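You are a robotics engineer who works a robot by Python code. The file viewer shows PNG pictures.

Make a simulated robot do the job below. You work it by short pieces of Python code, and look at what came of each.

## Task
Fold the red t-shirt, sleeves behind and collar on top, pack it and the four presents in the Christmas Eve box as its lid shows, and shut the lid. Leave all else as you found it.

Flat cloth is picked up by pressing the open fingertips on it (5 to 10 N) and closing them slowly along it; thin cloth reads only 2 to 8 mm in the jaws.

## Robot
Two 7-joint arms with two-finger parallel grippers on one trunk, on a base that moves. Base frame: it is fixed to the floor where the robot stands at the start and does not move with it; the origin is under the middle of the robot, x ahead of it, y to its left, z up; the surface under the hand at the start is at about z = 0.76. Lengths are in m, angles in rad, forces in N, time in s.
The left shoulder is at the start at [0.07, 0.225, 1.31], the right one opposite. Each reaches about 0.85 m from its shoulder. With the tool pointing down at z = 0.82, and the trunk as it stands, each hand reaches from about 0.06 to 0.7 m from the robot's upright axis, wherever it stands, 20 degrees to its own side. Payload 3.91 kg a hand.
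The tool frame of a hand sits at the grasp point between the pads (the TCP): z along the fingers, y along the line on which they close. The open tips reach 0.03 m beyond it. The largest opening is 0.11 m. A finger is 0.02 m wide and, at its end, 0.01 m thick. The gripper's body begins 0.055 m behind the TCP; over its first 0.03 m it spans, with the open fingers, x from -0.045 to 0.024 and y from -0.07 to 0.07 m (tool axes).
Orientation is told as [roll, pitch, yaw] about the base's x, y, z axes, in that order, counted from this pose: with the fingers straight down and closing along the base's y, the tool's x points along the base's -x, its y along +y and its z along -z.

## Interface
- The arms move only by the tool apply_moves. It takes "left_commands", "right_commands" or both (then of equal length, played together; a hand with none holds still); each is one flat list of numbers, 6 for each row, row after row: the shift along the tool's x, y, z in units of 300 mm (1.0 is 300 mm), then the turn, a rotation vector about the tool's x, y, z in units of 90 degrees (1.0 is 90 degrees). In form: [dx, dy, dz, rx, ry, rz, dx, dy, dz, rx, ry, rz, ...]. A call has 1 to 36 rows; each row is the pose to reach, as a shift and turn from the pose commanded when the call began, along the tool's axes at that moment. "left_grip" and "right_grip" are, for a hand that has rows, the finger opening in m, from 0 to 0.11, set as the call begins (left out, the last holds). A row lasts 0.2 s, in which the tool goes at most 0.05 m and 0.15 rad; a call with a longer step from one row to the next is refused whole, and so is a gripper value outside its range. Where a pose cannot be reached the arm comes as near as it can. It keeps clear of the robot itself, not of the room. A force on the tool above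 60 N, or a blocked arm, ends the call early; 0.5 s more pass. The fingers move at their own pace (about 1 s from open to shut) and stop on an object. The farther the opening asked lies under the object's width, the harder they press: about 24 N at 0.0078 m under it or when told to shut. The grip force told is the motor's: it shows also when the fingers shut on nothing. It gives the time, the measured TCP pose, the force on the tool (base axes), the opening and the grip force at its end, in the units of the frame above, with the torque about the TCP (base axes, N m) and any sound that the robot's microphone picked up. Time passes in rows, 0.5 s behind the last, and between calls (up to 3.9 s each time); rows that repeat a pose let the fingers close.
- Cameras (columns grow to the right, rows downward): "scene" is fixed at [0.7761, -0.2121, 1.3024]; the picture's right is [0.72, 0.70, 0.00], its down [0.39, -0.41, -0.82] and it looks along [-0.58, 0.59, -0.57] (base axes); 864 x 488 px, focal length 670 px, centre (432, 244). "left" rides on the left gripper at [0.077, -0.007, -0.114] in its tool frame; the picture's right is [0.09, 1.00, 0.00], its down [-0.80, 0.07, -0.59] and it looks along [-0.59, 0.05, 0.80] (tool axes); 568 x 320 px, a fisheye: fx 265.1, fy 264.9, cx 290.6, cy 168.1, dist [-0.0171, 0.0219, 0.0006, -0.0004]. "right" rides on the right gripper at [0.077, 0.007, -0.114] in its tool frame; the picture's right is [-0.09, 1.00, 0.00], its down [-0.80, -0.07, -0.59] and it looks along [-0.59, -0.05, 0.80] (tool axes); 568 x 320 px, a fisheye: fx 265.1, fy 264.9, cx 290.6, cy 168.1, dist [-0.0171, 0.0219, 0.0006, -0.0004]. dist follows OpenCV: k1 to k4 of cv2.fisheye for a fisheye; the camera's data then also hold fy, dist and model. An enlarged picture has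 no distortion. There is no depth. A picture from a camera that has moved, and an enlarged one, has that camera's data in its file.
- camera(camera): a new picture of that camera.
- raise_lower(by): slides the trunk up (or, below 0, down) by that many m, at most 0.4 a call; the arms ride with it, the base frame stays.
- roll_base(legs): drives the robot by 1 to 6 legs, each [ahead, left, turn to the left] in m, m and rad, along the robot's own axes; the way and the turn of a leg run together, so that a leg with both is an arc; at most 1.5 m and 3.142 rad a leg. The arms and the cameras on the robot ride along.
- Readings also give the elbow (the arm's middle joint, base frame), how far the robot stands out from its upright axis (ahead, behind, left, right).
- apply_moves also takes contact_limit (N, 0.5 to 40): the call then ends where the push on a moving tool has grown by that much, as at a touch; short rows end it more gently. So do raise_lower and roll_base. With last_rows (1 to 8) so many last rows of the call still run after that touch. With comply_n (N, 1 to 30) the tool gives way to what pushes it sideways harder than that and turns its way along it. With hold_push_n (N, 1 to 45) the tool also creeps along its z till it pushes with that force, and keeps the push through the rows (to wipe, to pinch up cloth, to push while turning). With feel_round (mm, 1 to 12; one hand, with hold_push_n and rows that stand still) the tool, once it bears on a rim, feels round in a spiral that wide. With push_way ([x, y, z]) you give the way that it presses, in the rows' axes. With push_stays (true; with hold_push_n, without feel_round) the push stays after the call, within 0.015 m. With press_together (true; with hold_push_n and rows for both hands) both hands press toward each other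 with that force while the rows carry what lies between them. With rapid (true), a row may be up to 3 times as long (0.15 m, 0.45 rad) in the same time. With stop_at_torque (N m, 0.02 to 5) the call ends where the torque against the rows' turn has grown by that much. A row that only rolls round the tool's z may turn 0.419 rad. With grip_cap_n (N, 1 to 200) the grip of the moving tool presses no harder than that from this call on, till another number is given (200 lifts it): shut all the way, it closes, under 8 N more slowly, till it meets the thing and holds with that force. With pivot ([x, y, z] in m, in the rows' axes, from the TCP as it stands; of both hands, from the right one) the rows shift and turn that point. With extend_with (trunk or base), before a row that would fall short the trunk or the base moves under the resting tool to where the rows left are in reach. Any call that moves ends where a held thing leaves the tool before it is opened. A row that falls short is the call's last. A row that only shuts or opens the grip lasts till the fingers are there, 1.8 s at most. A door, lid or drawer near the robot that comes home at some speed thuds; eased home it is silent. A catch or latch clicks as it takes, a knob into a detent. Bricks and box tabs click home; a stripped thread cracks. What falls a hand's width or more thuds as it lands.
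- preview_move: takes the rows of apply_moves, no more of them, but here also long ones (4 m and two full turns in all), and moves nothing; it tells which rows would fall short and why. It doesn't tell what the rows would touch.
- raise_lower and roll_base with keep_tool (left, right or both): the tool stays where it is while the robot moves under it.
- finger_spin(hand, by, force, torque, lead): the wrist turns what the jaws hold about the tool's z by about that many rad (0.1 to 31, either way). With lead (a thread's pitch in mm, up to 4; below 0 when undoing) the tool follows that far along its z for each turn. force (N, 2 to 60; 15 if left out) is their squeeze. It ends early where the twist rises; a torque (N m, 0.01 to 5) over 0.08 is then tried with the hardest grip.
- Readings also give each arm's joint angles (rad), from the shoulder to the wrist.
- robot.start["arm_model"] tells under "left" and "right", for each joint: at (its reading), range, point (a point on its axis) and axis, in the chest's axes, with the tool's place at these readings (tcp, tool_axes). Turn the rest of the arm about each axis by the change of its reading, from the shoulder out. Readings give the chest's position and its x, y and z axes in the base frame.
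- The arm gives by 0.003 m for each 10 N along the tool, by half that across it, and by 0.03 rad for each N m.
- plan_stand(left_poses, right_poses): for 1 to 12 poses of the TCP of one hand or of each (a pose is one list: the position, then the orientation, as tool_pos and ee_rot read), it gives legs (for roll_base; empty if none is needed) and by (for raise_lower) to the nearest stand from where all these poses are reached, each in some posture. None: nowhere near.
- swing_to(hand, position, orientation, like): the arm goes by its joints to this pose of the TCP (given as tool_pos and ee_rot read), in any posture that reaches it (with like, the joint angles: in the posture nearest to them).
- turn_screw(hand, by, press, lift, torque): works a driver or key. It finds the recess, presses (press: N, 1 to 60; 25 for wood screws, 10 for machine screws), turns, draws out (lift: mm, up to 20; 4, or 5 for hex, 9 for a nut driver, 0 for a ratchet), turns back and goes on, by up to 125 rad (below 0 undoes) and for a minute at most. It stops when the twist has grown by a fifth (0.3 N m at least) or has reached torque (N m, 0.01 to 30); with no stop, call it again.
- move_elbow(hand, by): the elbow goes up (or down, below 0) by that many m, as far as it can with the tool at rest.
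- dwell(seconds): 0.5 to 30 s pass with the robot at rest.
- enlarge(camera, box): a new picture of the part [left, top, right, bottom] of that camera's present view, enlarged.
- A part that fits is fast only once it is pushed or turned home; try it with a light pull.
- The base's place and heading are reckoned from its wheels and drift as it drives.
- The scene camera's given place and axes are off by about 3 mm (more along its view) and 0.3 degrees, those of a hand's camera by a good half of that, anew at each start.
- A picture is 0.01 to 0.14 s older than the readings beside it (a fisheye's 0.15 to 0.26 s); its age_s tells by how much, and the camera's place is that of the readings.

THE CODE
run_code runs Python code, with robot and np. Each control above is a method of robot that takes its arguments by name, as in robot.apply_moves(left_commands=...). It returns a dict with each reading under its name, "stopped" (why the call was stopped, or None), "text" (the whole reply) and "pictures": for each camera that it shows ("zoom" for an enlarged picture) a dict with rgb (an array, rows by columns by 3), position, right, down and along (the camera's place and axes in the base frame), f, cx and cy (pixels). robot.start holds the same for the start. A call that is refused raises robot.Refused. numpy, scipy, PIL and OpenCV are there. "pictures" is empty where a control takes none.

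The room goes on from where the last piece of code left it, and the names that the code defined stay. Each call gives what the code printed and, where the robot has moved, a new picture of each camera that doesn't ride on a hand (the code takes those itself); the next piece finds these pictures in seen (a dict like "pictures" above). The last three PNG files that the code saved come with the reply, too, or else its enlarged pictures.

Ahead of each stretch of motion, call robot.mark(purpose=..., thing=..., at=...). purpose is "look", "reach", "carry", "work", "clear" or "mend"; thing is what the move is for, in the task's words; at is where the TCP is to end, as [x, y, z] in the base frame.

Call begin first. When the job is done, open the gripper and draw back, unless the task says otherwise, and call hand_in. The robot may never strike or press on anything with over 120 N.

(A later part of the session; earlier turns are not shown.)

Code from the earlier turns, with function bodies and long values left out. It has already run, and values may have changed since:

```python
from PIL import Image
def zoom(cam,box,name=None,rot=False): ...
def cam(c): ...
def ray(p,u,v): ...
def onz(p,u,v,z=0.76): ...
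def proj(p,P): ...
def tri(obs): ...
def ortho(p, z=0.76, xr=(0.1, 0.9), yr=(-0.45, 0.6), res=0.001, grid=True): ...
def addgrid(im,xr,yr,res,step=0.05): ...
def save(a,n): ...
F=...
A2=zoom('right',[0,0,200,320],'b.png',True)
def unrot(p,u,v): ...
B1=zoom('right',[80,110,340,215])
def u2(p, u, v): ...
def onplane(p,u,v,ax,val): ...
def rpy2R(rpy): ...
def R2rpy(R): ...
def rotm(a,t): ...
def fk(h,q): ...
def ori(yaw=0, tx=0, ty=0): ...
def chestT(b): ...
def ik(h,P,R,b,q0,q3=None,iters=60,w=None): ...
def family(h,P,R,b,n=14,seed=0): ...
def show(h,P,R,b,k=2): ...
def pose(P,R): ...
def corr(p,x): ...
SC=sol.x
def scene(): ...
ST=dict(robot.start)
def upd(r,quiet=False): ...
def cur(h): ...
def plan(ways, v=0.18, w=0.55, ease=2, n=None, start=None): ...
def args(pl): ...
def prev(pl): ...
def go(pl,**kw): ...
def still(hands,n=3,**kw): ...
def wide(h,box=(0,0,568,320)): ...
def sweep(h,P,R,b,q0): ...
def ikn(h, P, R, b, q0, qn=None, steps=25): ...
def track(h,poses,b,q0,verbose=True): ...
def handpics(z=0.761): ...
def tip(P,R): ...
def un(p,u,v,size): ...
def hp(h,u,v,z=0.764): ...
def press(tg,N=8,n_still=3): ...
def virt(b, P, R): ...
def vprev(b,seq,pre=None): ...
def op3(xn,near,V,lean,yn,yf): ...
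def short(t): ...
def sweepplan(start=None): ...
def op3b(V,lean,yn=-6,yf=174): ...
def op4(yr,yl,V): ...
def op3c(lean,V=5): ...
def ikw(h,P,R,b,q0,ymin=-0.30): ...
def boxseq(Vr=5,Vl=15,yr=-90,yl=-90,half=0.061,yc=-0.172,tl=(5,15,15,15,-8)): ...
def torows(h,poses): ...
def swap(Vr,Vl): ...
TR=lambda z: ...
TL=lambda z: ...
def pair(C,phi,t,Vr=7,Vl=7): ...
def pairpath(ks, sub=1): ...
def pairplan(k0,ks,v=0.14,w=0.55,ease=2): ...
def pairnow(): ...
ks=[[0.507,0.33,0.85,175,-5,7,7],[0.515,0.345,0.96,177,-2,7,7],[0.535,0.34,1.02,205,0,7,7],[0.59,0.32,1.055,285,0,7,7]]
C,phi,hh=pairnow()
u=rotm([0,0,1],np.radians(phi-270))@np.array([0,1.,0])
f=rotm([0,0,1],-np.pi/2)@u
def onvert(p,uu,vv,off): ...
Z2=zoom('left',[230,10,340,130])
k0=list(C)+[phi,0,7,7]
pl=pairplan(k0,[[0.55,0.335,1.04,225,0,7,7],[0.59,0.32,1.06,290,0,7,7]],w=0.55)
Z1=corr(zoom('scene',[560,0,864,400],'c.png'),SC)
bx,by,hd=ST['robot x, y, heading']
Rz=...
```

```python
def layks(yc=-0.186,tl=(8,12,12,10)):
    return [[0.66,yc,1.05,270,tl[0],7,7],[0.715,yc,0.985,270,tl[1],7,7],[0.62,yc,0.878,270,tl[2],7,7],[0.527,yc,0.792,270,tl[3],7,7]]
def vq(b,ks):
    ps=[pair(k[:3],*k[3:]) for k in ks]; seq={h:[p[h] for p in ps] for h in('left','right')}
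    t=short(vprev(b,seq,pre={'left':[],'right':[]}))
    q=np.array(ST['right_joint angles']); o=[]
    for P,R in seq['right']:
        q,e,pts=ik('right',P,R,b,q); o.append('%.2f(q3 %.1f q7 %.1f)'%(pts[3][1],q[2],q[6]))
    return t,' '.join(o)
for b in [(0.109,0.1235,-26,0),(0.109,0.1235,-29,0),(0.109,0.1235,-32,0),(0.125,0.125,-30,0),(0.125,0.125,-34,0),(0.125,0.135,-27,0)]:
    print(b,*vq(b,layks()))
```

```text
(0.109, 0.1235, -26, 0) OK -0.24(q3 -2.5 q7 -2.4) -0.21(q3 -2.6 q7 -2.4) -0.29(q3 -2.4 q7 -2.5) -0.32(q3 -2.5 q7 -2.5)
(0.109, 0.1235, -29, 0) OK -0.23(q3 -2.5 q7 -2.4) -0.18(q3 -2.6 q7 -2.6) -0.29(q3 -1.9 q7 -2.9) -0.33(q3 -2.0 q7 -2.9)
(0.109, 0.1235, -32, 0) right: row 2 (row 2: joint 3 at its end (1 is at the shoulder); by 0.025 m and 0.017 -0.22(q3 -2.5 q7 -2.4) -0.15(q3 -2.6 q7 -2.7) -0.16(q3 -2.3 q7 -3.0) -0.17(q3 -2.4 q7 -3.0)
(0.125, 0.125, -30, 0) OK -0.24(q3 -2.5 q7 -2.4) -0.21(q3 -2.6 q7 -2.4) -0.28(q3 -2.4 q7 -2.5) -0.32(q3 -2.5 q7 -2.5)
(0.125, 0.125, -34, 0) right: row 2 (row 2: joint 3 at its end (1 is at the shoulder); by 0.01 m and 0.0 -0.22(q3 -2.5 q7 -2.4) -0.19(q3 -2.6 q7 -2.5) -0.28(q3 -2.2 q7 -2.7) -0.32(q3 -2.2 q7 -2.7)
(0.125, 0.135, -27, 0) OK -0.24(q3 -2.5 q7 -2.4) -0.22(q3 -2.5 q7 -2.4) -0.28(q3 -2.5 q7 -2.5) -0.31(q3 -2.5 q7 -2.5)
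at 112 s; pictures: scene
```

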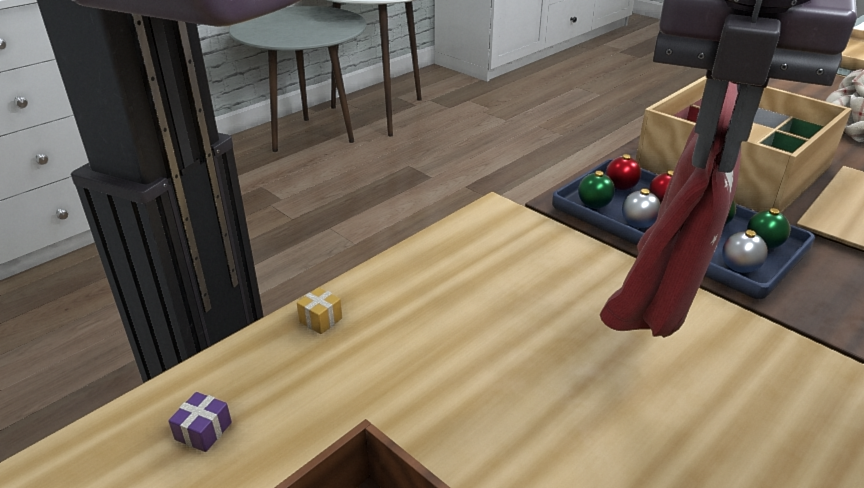

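```python
def ey(b,k,q3s=(-2.0,-2.2,-2.4)):
    P,R=pair(k[:3],*k[3:])['right']; o=[]
    for q3 in q3s:
        q,e,pts=ik('right',P,R,b,[1.3,0.4,q3,1.2,-0.8,0,-2.4],q3=q3); o.append('%.3f%s'%(pts[3][1],'' if e<0.002 else 'X'))
    return '/'.join(o)
for b in [(0.109,0.1235,-29,0),(0.109,0.1235,-29,0.06),(0.109,0.1235,-29,0.10),(0.125,0.145,-27,0.05),(0.125,0.145,-27,0.09),(0.14,0.14,-34,0.08),(0.14,0.14,-38,0.05)]:
    ks=[[0.66,-0.18,1.05,270,8,5,9],[0.712,-0.18,0.985,270,18,5,9],[0.62,-0.18,0.878,270,12,5,9],[0.527,-0.18,0.792,270,5,5,9]]
    print(b,vq(b,ks)[0],ey(b,ks[2]),ey(b,ks[3]))
for uu,vv in [(425,75),(400,120),(385,150)]: print([onplane(*unrot(A2,uu,vv),0,x).round(3) for x in (0.89,0.90)])
Image.fromarray(A2['rgb']).rotate(180).crop((330,20,568,568)).resize((476,1096),Image.LANCZOS).save('a.png')
```

```text
(0.109, 0.1235, -29, 0) OK -0.291/-0.285/-0.274 -0.315/-0.309/-0.298
(0.109, 0.1235, -29, 0.06) OK -0.268/-0.265/-0.258 -0.285/-0.282/-0.275
(0.109, 0.1235, -29, 0.1) OK -0.240/-0.241/-0.240 -0.254/-0.253/-0.251
(0.125, 0.145, -27, 0.05) OK -0.280/-0.275/-0.266 -0.294/-0.290/-0.282
(0.125, 0.145, -27, 0.09) OK -0.262/-0.259/-0.253 -0.270/-0.268/-0.262
(0.14, 0.14, -34, 0.08) OK -0.249/-0.248/-0.243 -0.265X/-0.261/-0.256
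(0.14, 0.14, -38, 0.05) OK -0.239/-0.239/-0.235 -0.264X/-0.260/-0.255
[array([ 0.89 , -0.41 ,  1.111]), array([ 0.9  , -0.417,  1.112])]
[array([ 0.89 , -0.397,  1.039]), array([ 0.9  , -0.404,  1.039])]
[array([ 0.89 , -0.392,  0.976]), array([ 0.9  , -0.398,  0.974])]
at 112 s; pictures: scene, a.png
```

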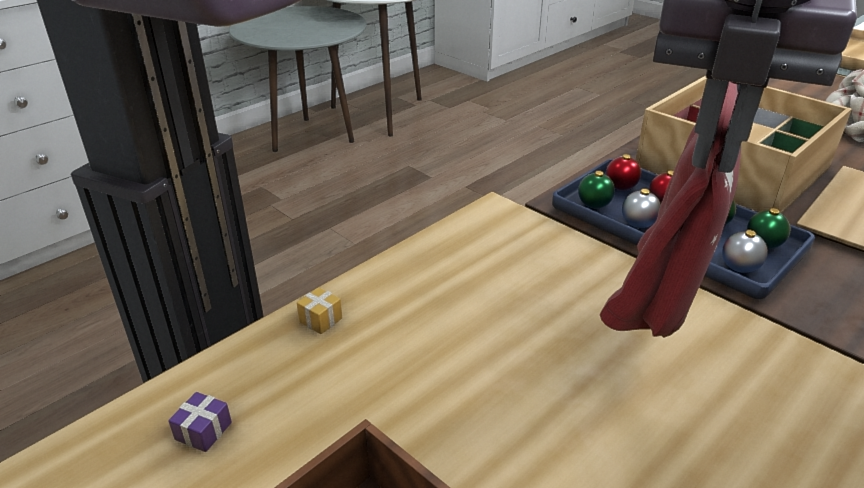

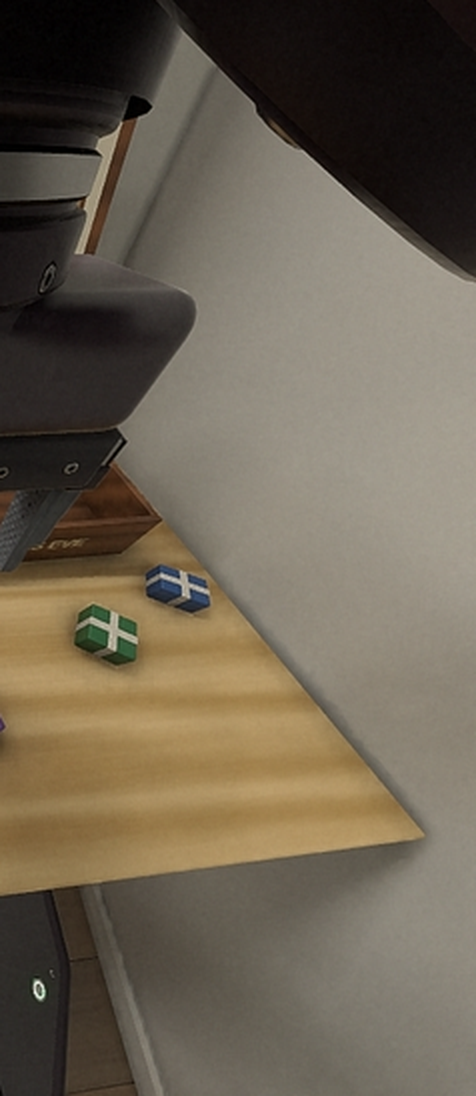

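```python
robot.mark(purpose='carry',thing='red t-shirt',at=[0.525,-0.24,0.822])
r=upd(robot.raise_lower(by=0.04),quiet=True)
r=upd(robot.roll_base(legs=[[0,0,-0.859]])); print(r['robot x, y, heading'],r['chest position'])
H=handpics()
Lw=wide('left'); Rw=wide('right')
save(np.hstack([ortho(p,z=0.831,xr=(0.38,0.85),yr=(-0.42,0.12),res=0.001) for p in(Lw,Rw)]),'c.png')
```

```text
t 116.1 stopped None
  left [0.6076, -0.0508, 1.1297] [0.003, -0.126, -2.07] F [1.8, -0.6, -2.5] open 0.0083 20.0 
      q [1.915, 0.471, -1.913, 1.6, -1.258, 0.346, 1.145] elb [0.566, 0.263, 1.438]
  right [0.5453, -0.1664, 1.1305] [0.003, 0.115, -2.065] F [0.0, -1.1, -0.4] open 0.0076 14.4 
      q [2.143, 0.237, -2.241, 1.602, -0.899, 0.557, -1.758] elb [0.259, -0.281, 1.501]
[0.1093, 0.1162, -0.505] [0.1153, 0.1187, 1.3509]
at 117 s; pictures: scene, a.png, b.png, c.png
```

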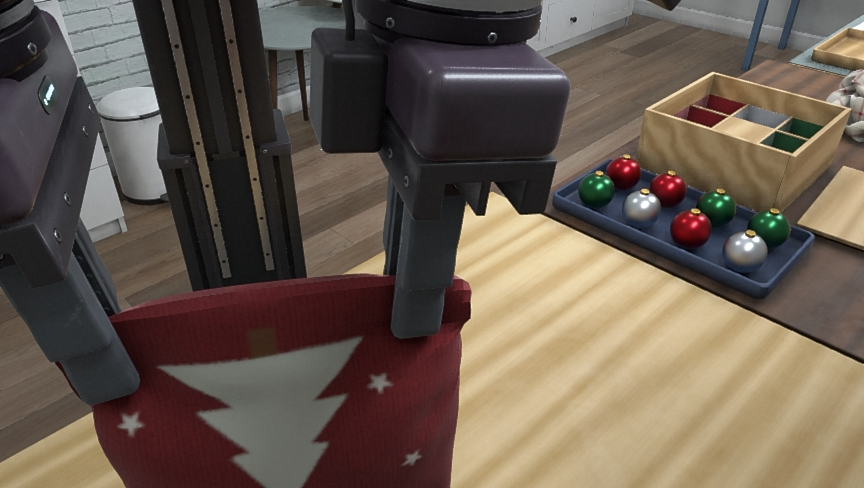

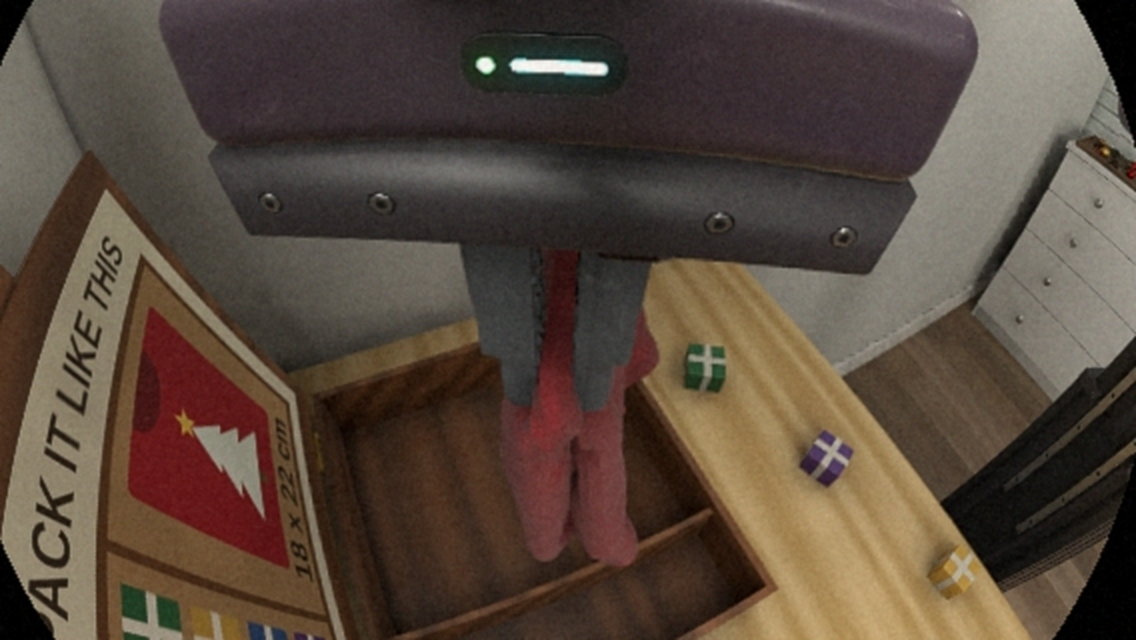

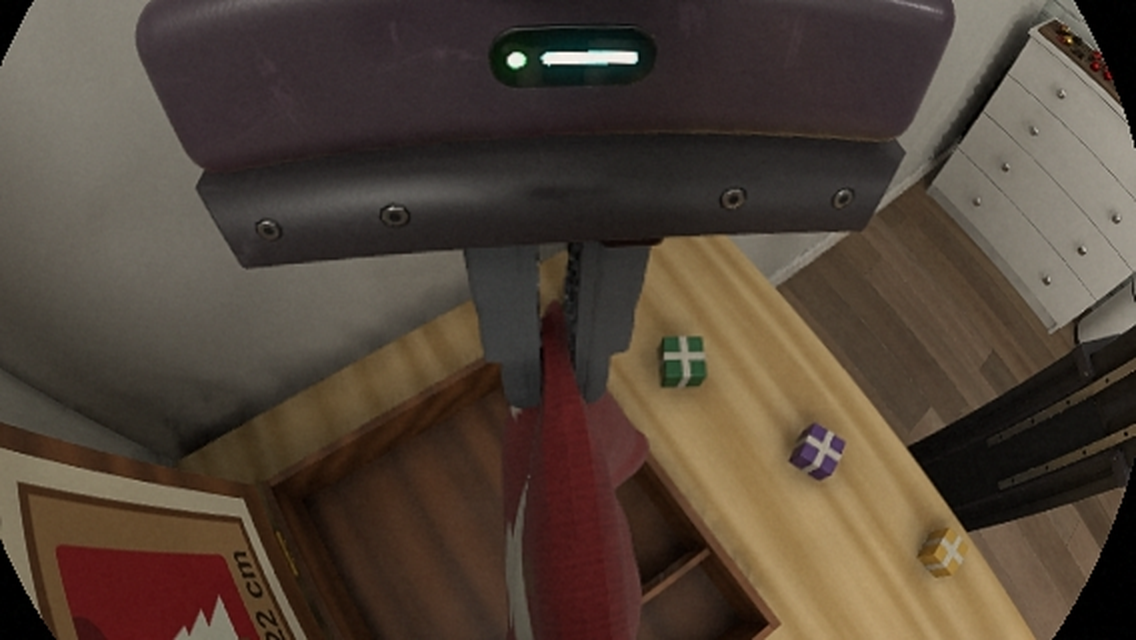

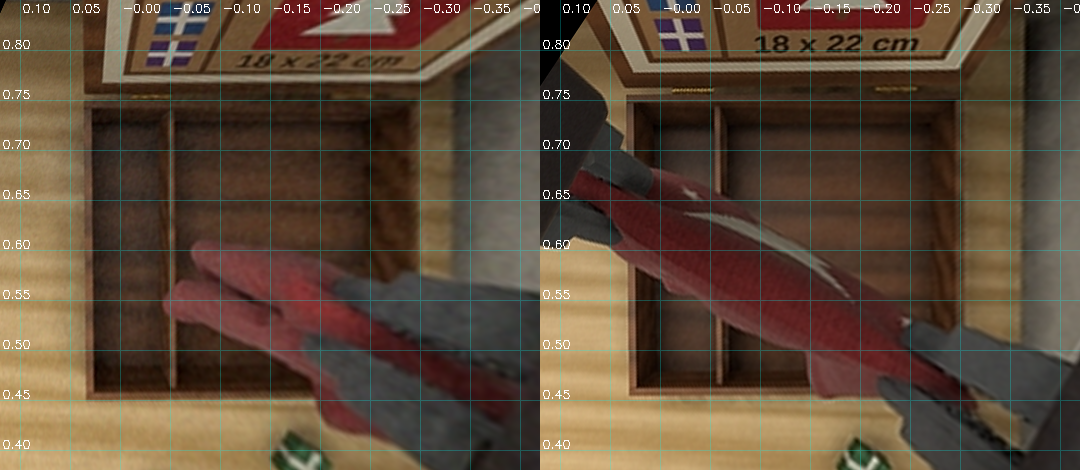

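```python
LidL=zoom('left',[400,60,568,320]); Image.fromarray(LidL['rgb']).rotate(180).resize((1000,1000),Image.LANCZOS).save('c.png')
C,phi,hh=pairnow(); print(C,phi,hh)
k0=list(C)+[phi,0,7,7]
YC=-0.182
ksA=[[0.645,-0.168,1.075,262,7,6,8],[0.69,YC,1.035,270,14,5,9],[0.710,YC,0.985,270,17,5,9]]
ksB=[[0.62,YC,0.882,270,14,5,9],[0.55,YC,0.812,270,10,5,9],[0.522,YC,0.793,270,8,5,9]]
plA=pairplan(k0,ksA,v=0.11,w=0.45); plB=pairplan(ksA[-1],ksB,v=0.11)
r=prev({h:plA[h]+plB[h] for h in plA})
if 'every row' in r['text']:
    r=go(plA); H=handpics()
```

```text
[ 0.57644314 -0.1087826   1.10031812] 241.68693291937282 0.06205421905429708
preview rows 27 : every row is in reach
t 119.8 stopped None
  left [0.7009, -0.1163, 1.0134] [0.295, -0.157, -1.573] F [0.6, 1.1, -2.2] open 0.0083 20.2 
      q [1.66, 0.232, -2.028, 1.218, -1.016, -0.065, 1.546] elb [0.563, 0.188, 1.368]
  right [0.7026, -0.247, 1.0139] [0.297, 0.087, -1.569] F [1.9, -2.6, -1.5] open 0.0076 14.7 
      q [1.667, -0.026, -2.389, 0.75, -0.642, 0.559, -2.498] elb [0.335, -0.235, 1.365]
  >> left joints allow a turn about the tool's z of: [4.887, -4.712]
  >> right joints allow a turn about the tool's z of: [6.283, -0.698]
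at 122 s; pictures: scene, c.png, a.png, b.png
```

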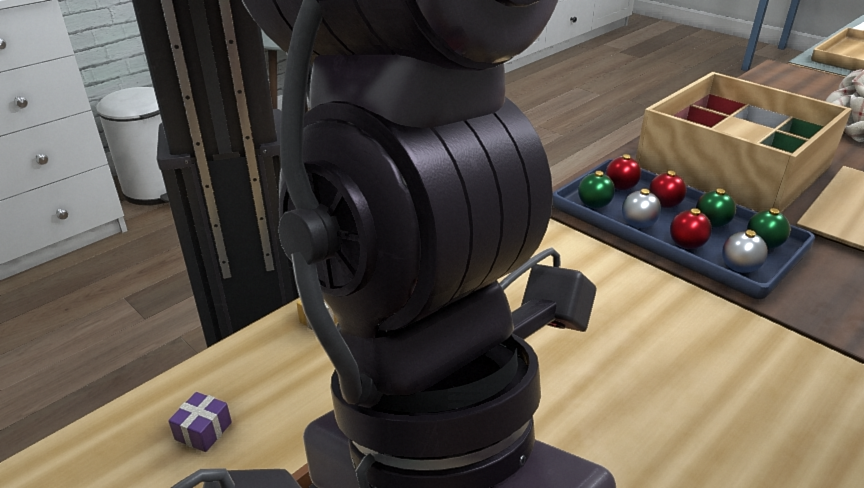

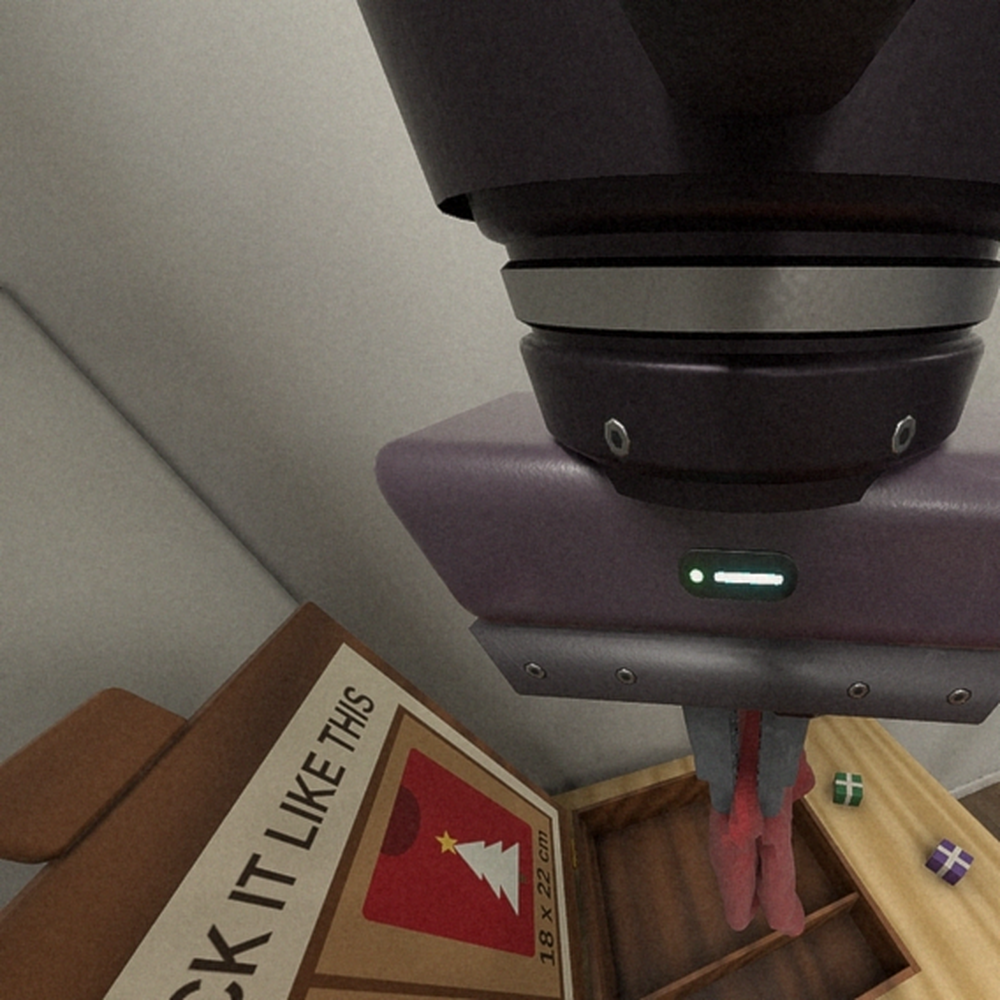

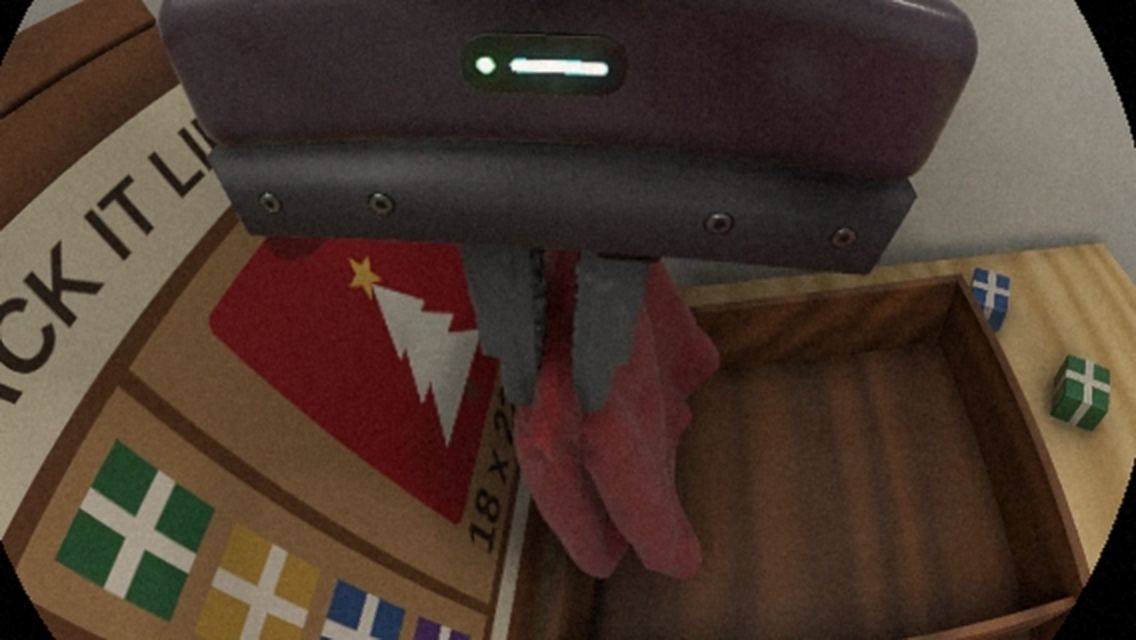

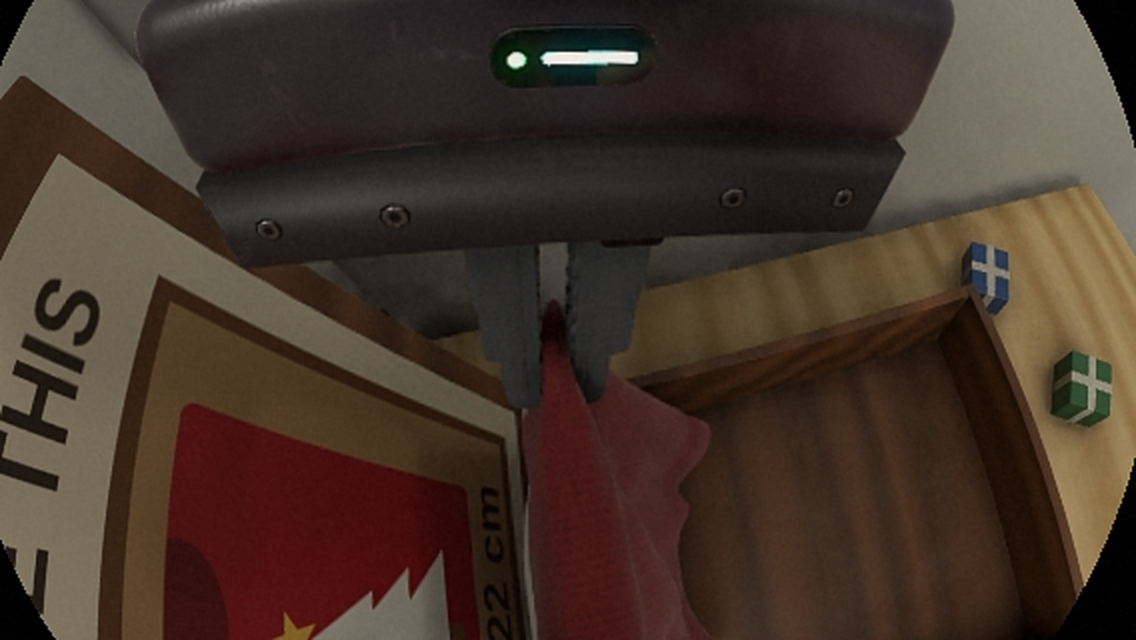

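```python
def hh_(h,u,v): return (H[h],567-(u-0.5)/2,319-(v-0.5)/2)
print(tri([hh_('left',718,357),hh_('right',709,434)]))
print(tri([hh_('left',690,418),hh_('right',688,510)]))
for y in (-0.09,-0.10): print([onplane(*hh_('left',u,v),1,y).round(3) for u,v in [(700,555),(690,578),(600,577)]])
Z2=zoom('left',[190,10,330,190]); Image.fromarray(Z2['rgb']).rotate(180).resize((1000,1000),Image.LANCZOS).save('a.png')
Z3=zoom('right',[180,0,330,150]); Image.fromarray(Z3['rgb']).rotate(180).resize((1000,1000),Image.LANCZOS).save('b.png')
```

```text
(array([ 0.65852277, -0.25990758,  0.81781378]), [0.0021, 0.0021])
(array([ 0.68023558, -0.21872472,  0.80666236]), [0.0018, 0.0018])
[array([ 0.669, -0.09 ,  0.904]), array([ 0.675, -0.09 ,  0.871]), array([ 0.715, -0.09 ,  0.874])]
[array([ 0.671, -0.1  ,  0.874]), array([ 0.677, -0.1  ,  0.836]), array([ 0.723, -0.1  ,  0.84 ])]
at 122 s; pictures: a.png, b.png
```

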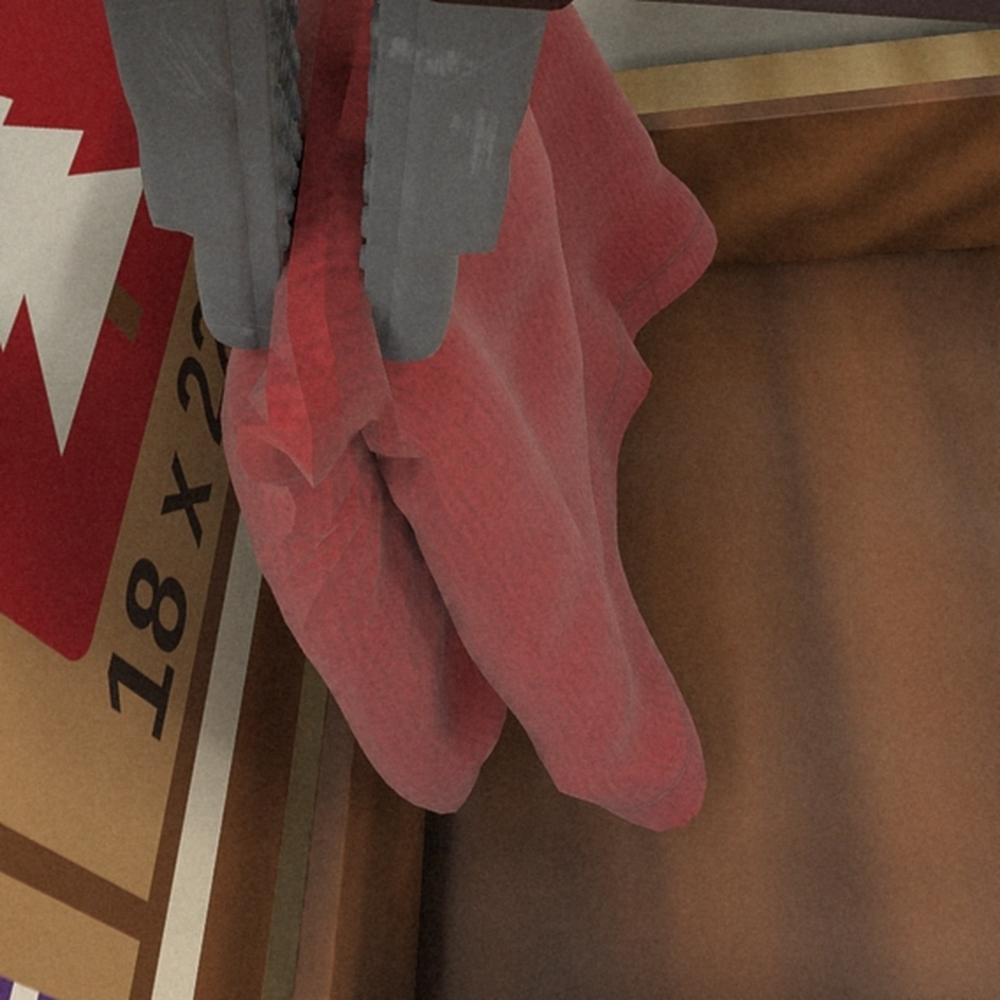

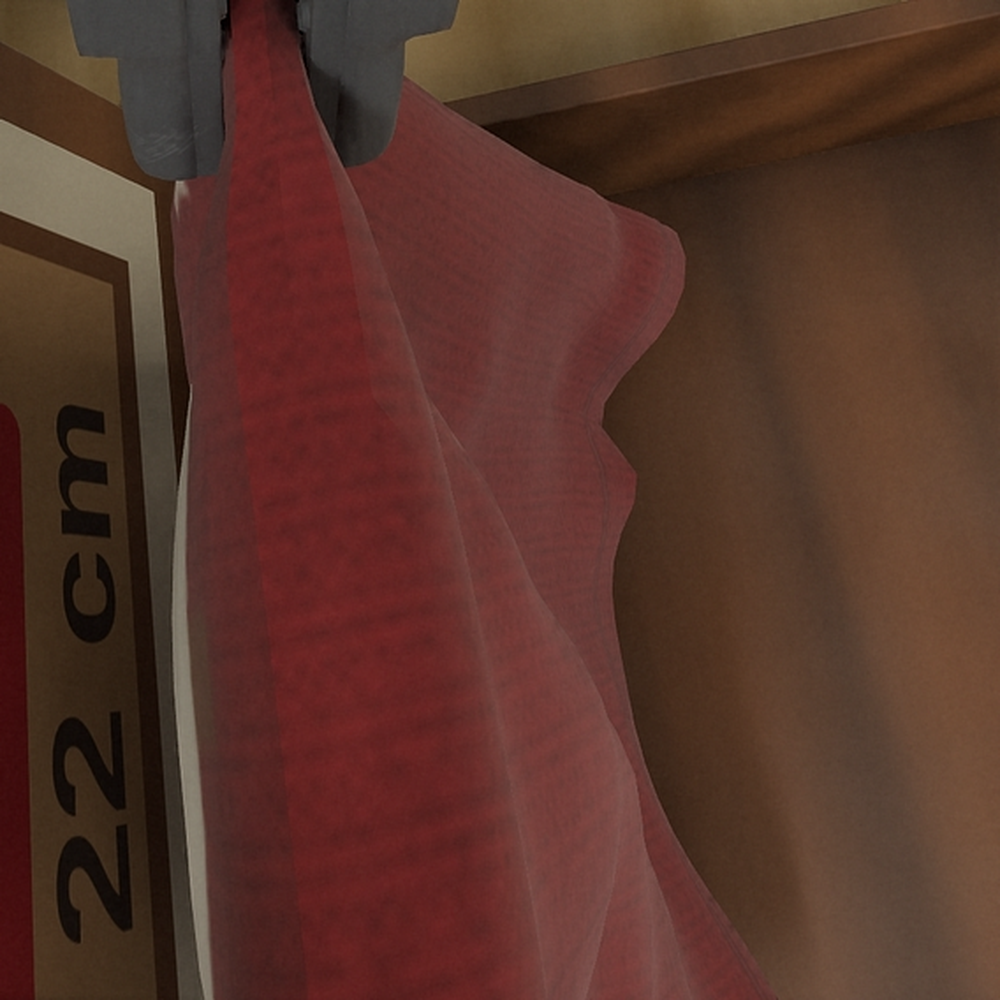

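```python
ksB=[[0.708,YC,0.957,270,17,5,9],[0.668,YC,0.930,270,16,5,9],[0.60,YC,0.866,270,13,5,9],[0.548,YC,0.815,270,10,5,9],[0.521,YC,0.794,270,8,5,9]]
plB=pairplan(ksA[-1],ksB,v=0.10)
r=prev(plB)
if 'every row' in r['text']:
    r=go(plB,contact_limit=None) if False else go(plB)
    H=handpics()
    Lw=wide('left',(250,0,568,250)); Image.fromarray(Lw['rgb']).rotate(180).resize((1000,1000),Image.LANCZOS).save('c.png')
```

```text
preview rows 16 : every row is in reach
t 126.3 stopped None
  left [0.5181, -0.115, 0.8229] [0.143, -0.154, -1.571] F [1.8, 0.4, 0.0] open 0.0083 19.9 
      q [1.267, 0.082, -2.11, 1.25, -0.81, -0.288, 1.696] elb [0.531, 0.155, 1.252]
  right [0.5158, -0.2467, 0.8236] [0.143, 0.089, -1.571] F [1.9, -1.8, -0.7] open 0.0076 14.1 
      q [1.403, 0.302, -2.328, 1.185, -0.585, 0.124, -2.616] elb [0.275, -0.313, 1.29]
  >> left joints allow a turn about the tool's z of: [5.061, -3.84]
  >> right joints allow a turn about the tool's z of: [6.283, -0.524]
at 127 s; pictures: scene, a.png, b.png, c.png
```

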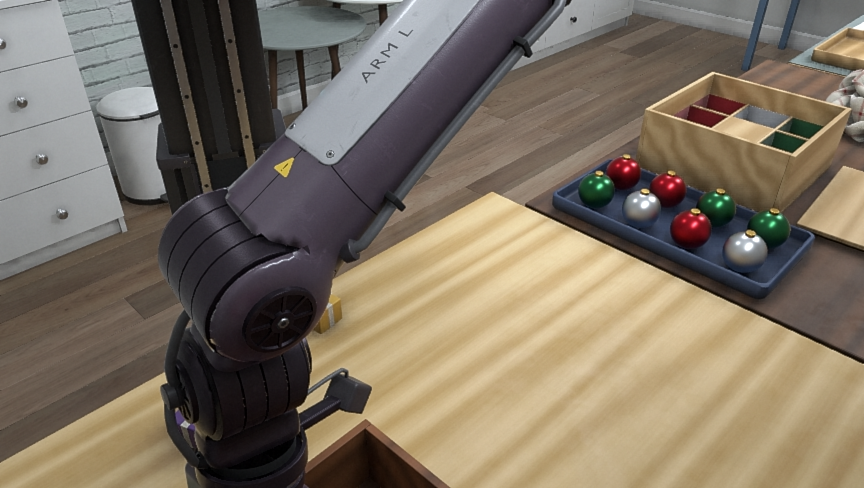

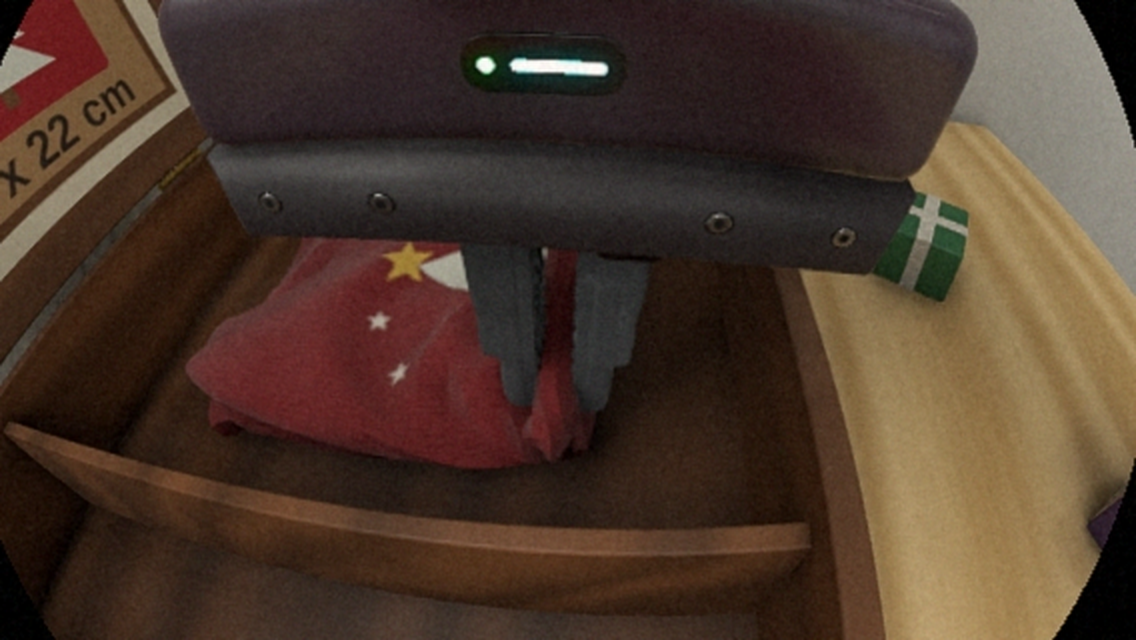

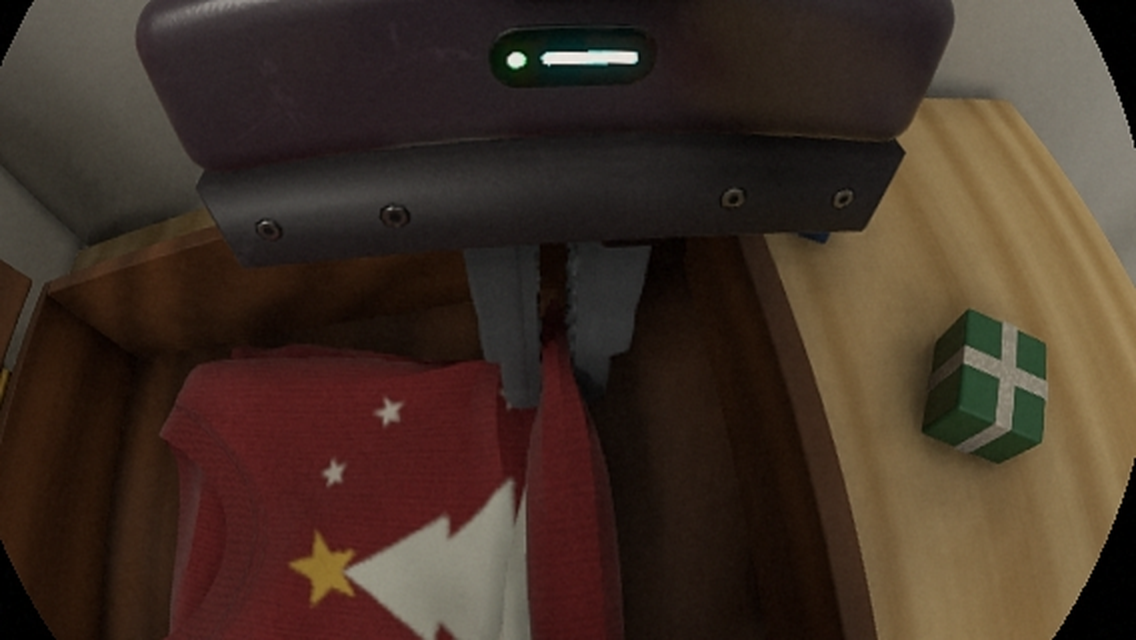

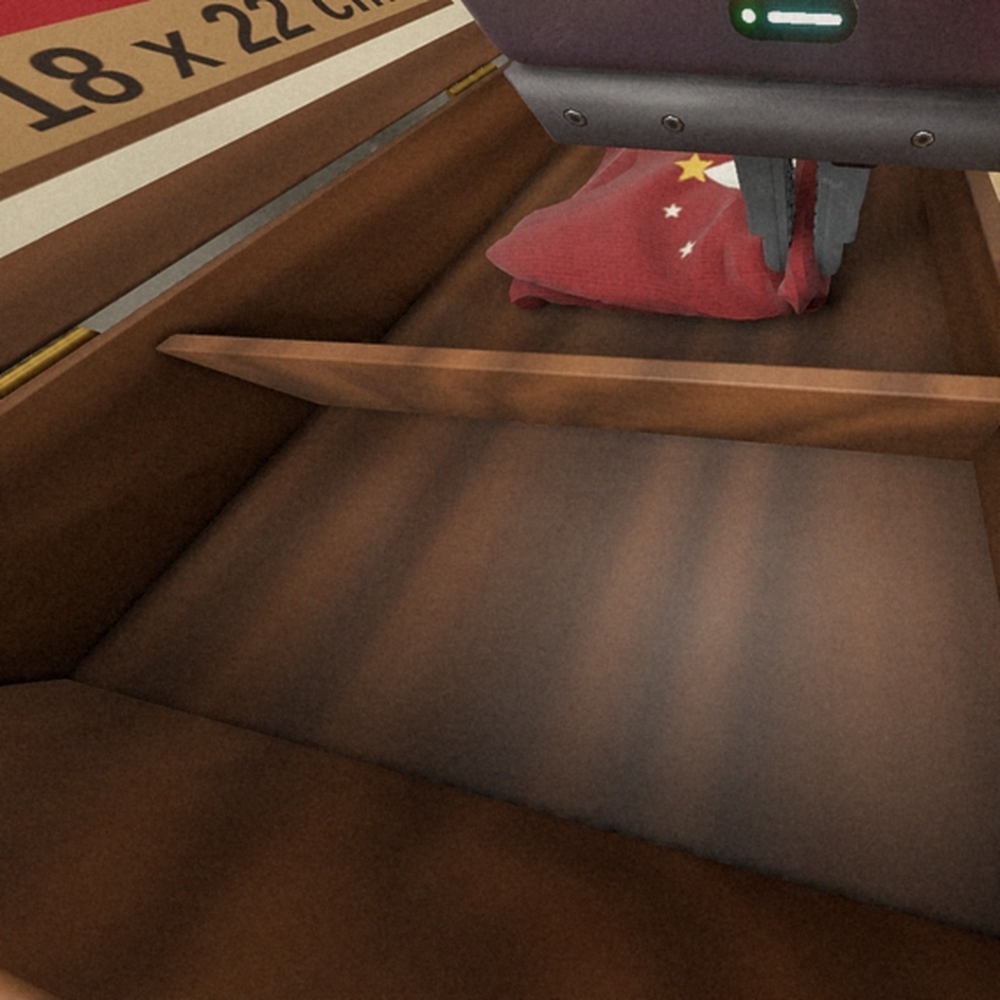

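```python
print('collar',hp('right',162,433,0.785),hp('left',188,368,0.785),'star',hp('right',322,568,0.79),'right edge',hp('right',300,345,0.775),'left edge',hp('left',450,467,0.778))
robot.mark(purpose='clear',thing='red t-shirt',at=[0.51,-0.245,0.90])
r=still(['left','right'],n=1,left_grip=0.056,right_grip=0.056)
H=handpics()
```

```text
collar [ 0.6919 -0.2425  0.785 ] [ 0.692  -0.1223  0.785 ] star [ 0.6001 -0.1896  0.79  ] right edge [ 0.6262 -0.2816  0.775 ] left edge [ 0.5552 -0.0941  0.778 ]
t 132.0 stopped None
  left [0.518, -0.1148, 0.8235] [0.143, -0.15, -1.566] F [-0.1, -0.7, -2.2] open 0.0562 0.0 
      q [1.267, 0.08, -2.107, 1.248, -0.817, -0.288, 1.703] elb [0.5309, 0.154, 1.252]
  right [0.5159, -0.2467, 0.8238] [0.136, 0.087, -1.573] F [1.5, -1.6, -1.3] open 0.0562 0.1 
      q [1.403, 0.297, -2.328, 1.18, -0.595, 0.129, -2.613] elb [0.277, -0.312, 1.29]
  >> left joints allow a turn about the tool's z of: [5.061, -3.84]
  >> right joints allow a turn about the tool's z of: [6.283, -0.524]
at 132 s; pictures: scene, a.png, b.png
```

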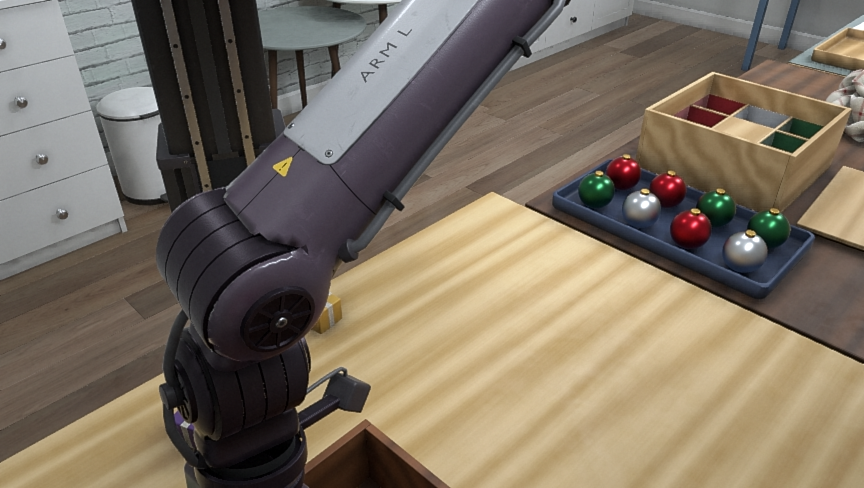

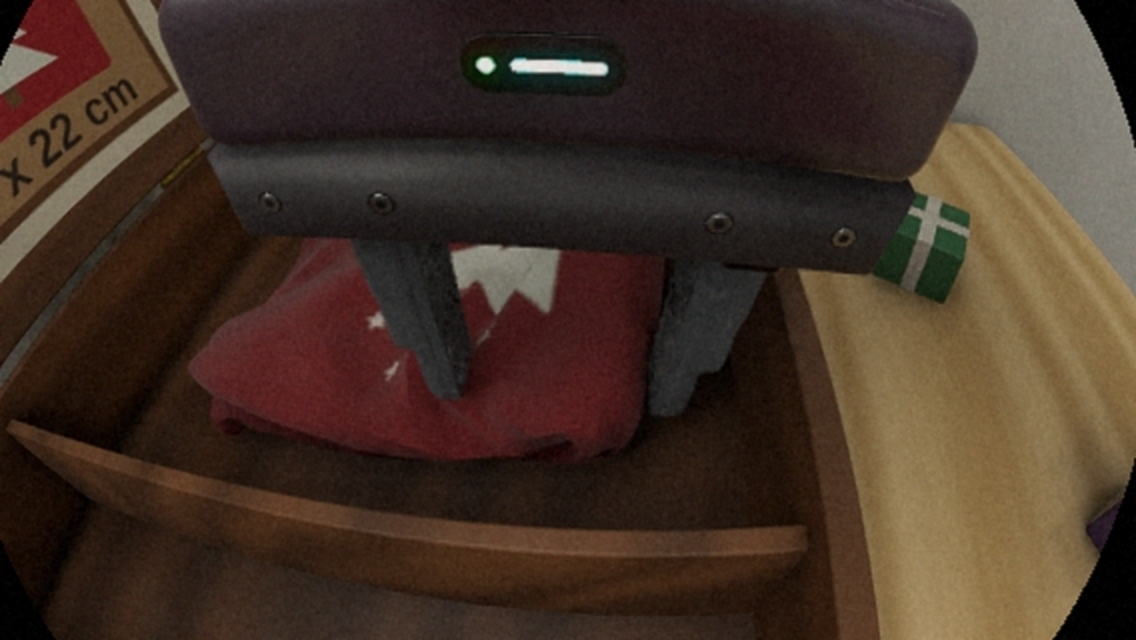

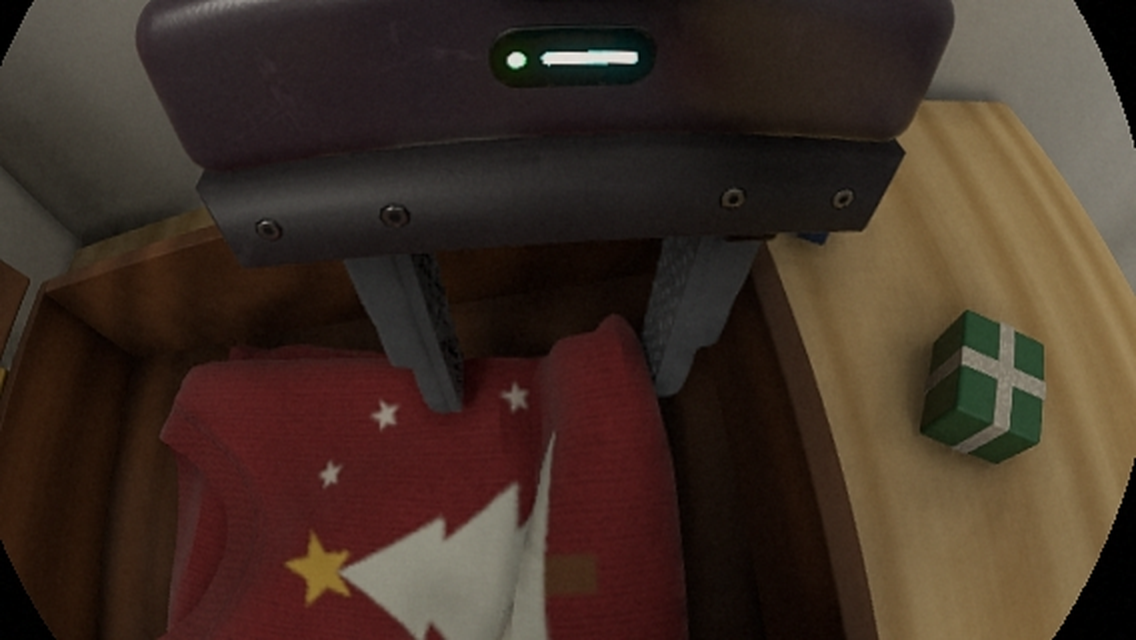

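```python
# gripper outline from its own camera
P,R=cur('left')
def tooly(u,v,ax,val):
    o,d=ray(*hh_('left',u,v)); o=R.T@(o-P); d=R.T@d; return (o+d*(val-o[ax])/d[ax]).round(4)
print('rail bottom',tooly(245,235,2,-0.055),tooly(868,272,2,-0.055),'rail top',tooly(209,157,0,0.024),tooly(915,197,0,0.024),'housing',tooly(160,20,0,0.026),tooly(977,50,0,0.026))
print('finger',[tooly(u,v,0,0.01) for u,v in [(650,412),(683,410),(697,375),(718,370),(757,300)]])
# presents from the first right-camera pictures
def patch(p,c,z,s=0.05,res=0.00025): return ortho(p,z=z,xr=(c[0]-s,c[0]+s),yr=(c[1]-s,c[1]+s),res=res,grid=False)[:399,:399]
tiles=[]
for nm,p,c in (('green',B1,(0.352,-0.21)),('blue',A2,(0.392,-0.31)),('purple',Rz,(0.298,-0.055)),('yellow',Rz,(0.249,0.133))):
    t=patch(p,c,0.79); t=addgrid(t,(c[0]-0.05,c[0]+0.05),(c[1]-0.05,c[1]+0.05),0.00025,step=0.02); tiles.append(t)
save(np.vstack([np.hstack(tiles[:2]),np.hstack(tiles[2:])]),'a.png')
G1=zoom('right',[30,70,130,180]); Image.fromarray(G1['rgb']).rotate(180).resize((900,900),Image.LANCZOS).save('b.png')
```

```text
rail bottom [ 0.024   0.0535 -0.055 ] [ 0.0229 -0.0549 -0.055 ] rail top [ 0.024   0.0521 -0.0731] [ 0.024  -0.0541 -0.0733] housing [ 0.026   0.0475 -0.0979] [ 0.026  -0.0502 -0.0981]
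finger [array([ 0.01  , -0.0298,  0.0295]), array([ 0.01  , -0.0395,  0.0269]), array([ 0.01  , -0.0386,  0.0051]), array([ 0.01  , -0.0435,  0.0019]), array([ 0.01  , -0.0444, -0.0286])]
Traceback (most recent call last):
  File "code70", line 12, in <module>
    t=patch(p,c,0.79); t=addgrid(t,(c[0]-0.05,c[0]+0.05),(c[1]-0.05,c[1]+0.05),0.00025,step=0.02); tiles.append(t)
  File "code70", line 9, in patch
    def patch(p,c,z,s=0.05,res=0.00025): return ortho(p,z=z,xr=(c[0]-s,c[0]+s),yr=(c[1]-s,c[1]+s),res=res,grid=False)[:399,:399]
                                                ~~~~~^^^^^^^^^^^^^^^^^^^^^^^^^^^^^^^^^^^^^^^^^^^^^^^^^^^^^^^^^^^^^^^^
  File "code3", line 47, in ortho
    uv=proj(p,np.stack([X,Y,np.full_like(X,z)],-1))
  File "code3", line 27, in proj
    P=np.asarray(P,float); q=P-np.array(p['position'])
                                        ~^^^^^^^^^^^^
IndexError: only integers, slices (`:`), ellipsis (`...`), numpy.newaxis (`None`) and integer or boolean arrays are valid indices
at 132 s; pictures: none, as the robot has not moved
```

```python
RZ0=F['star'][1][0]
tiles=[]
for nm,p,c in (('green',B1,(0.352,-0.21)),('blue',A2,(0.392,-0.31)),('purple',RZ0,(0.298,-0.055)),('yellow',RZ0,(0.249,0.133))):
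    t=patch(p,c,0.79); t=addgrid(t,(c[0]-0.05,c[0]+0.05),(c[1]-0.05,c[1]+0.05),0.00025,step=0.02); tiles.append(t)
save(np.vstack([np.hstack(tiles[:2]),np.hstack(tiles[2:])]),'a.png')
G1=zoom('right',[30,70,130,180]); Image.fromarray(G1['rgb']).rotate(180).resize((900,900),Image.LANCZOS).save('b.png')
```

```text
at 132 s; pictures: a.png, b.png
```

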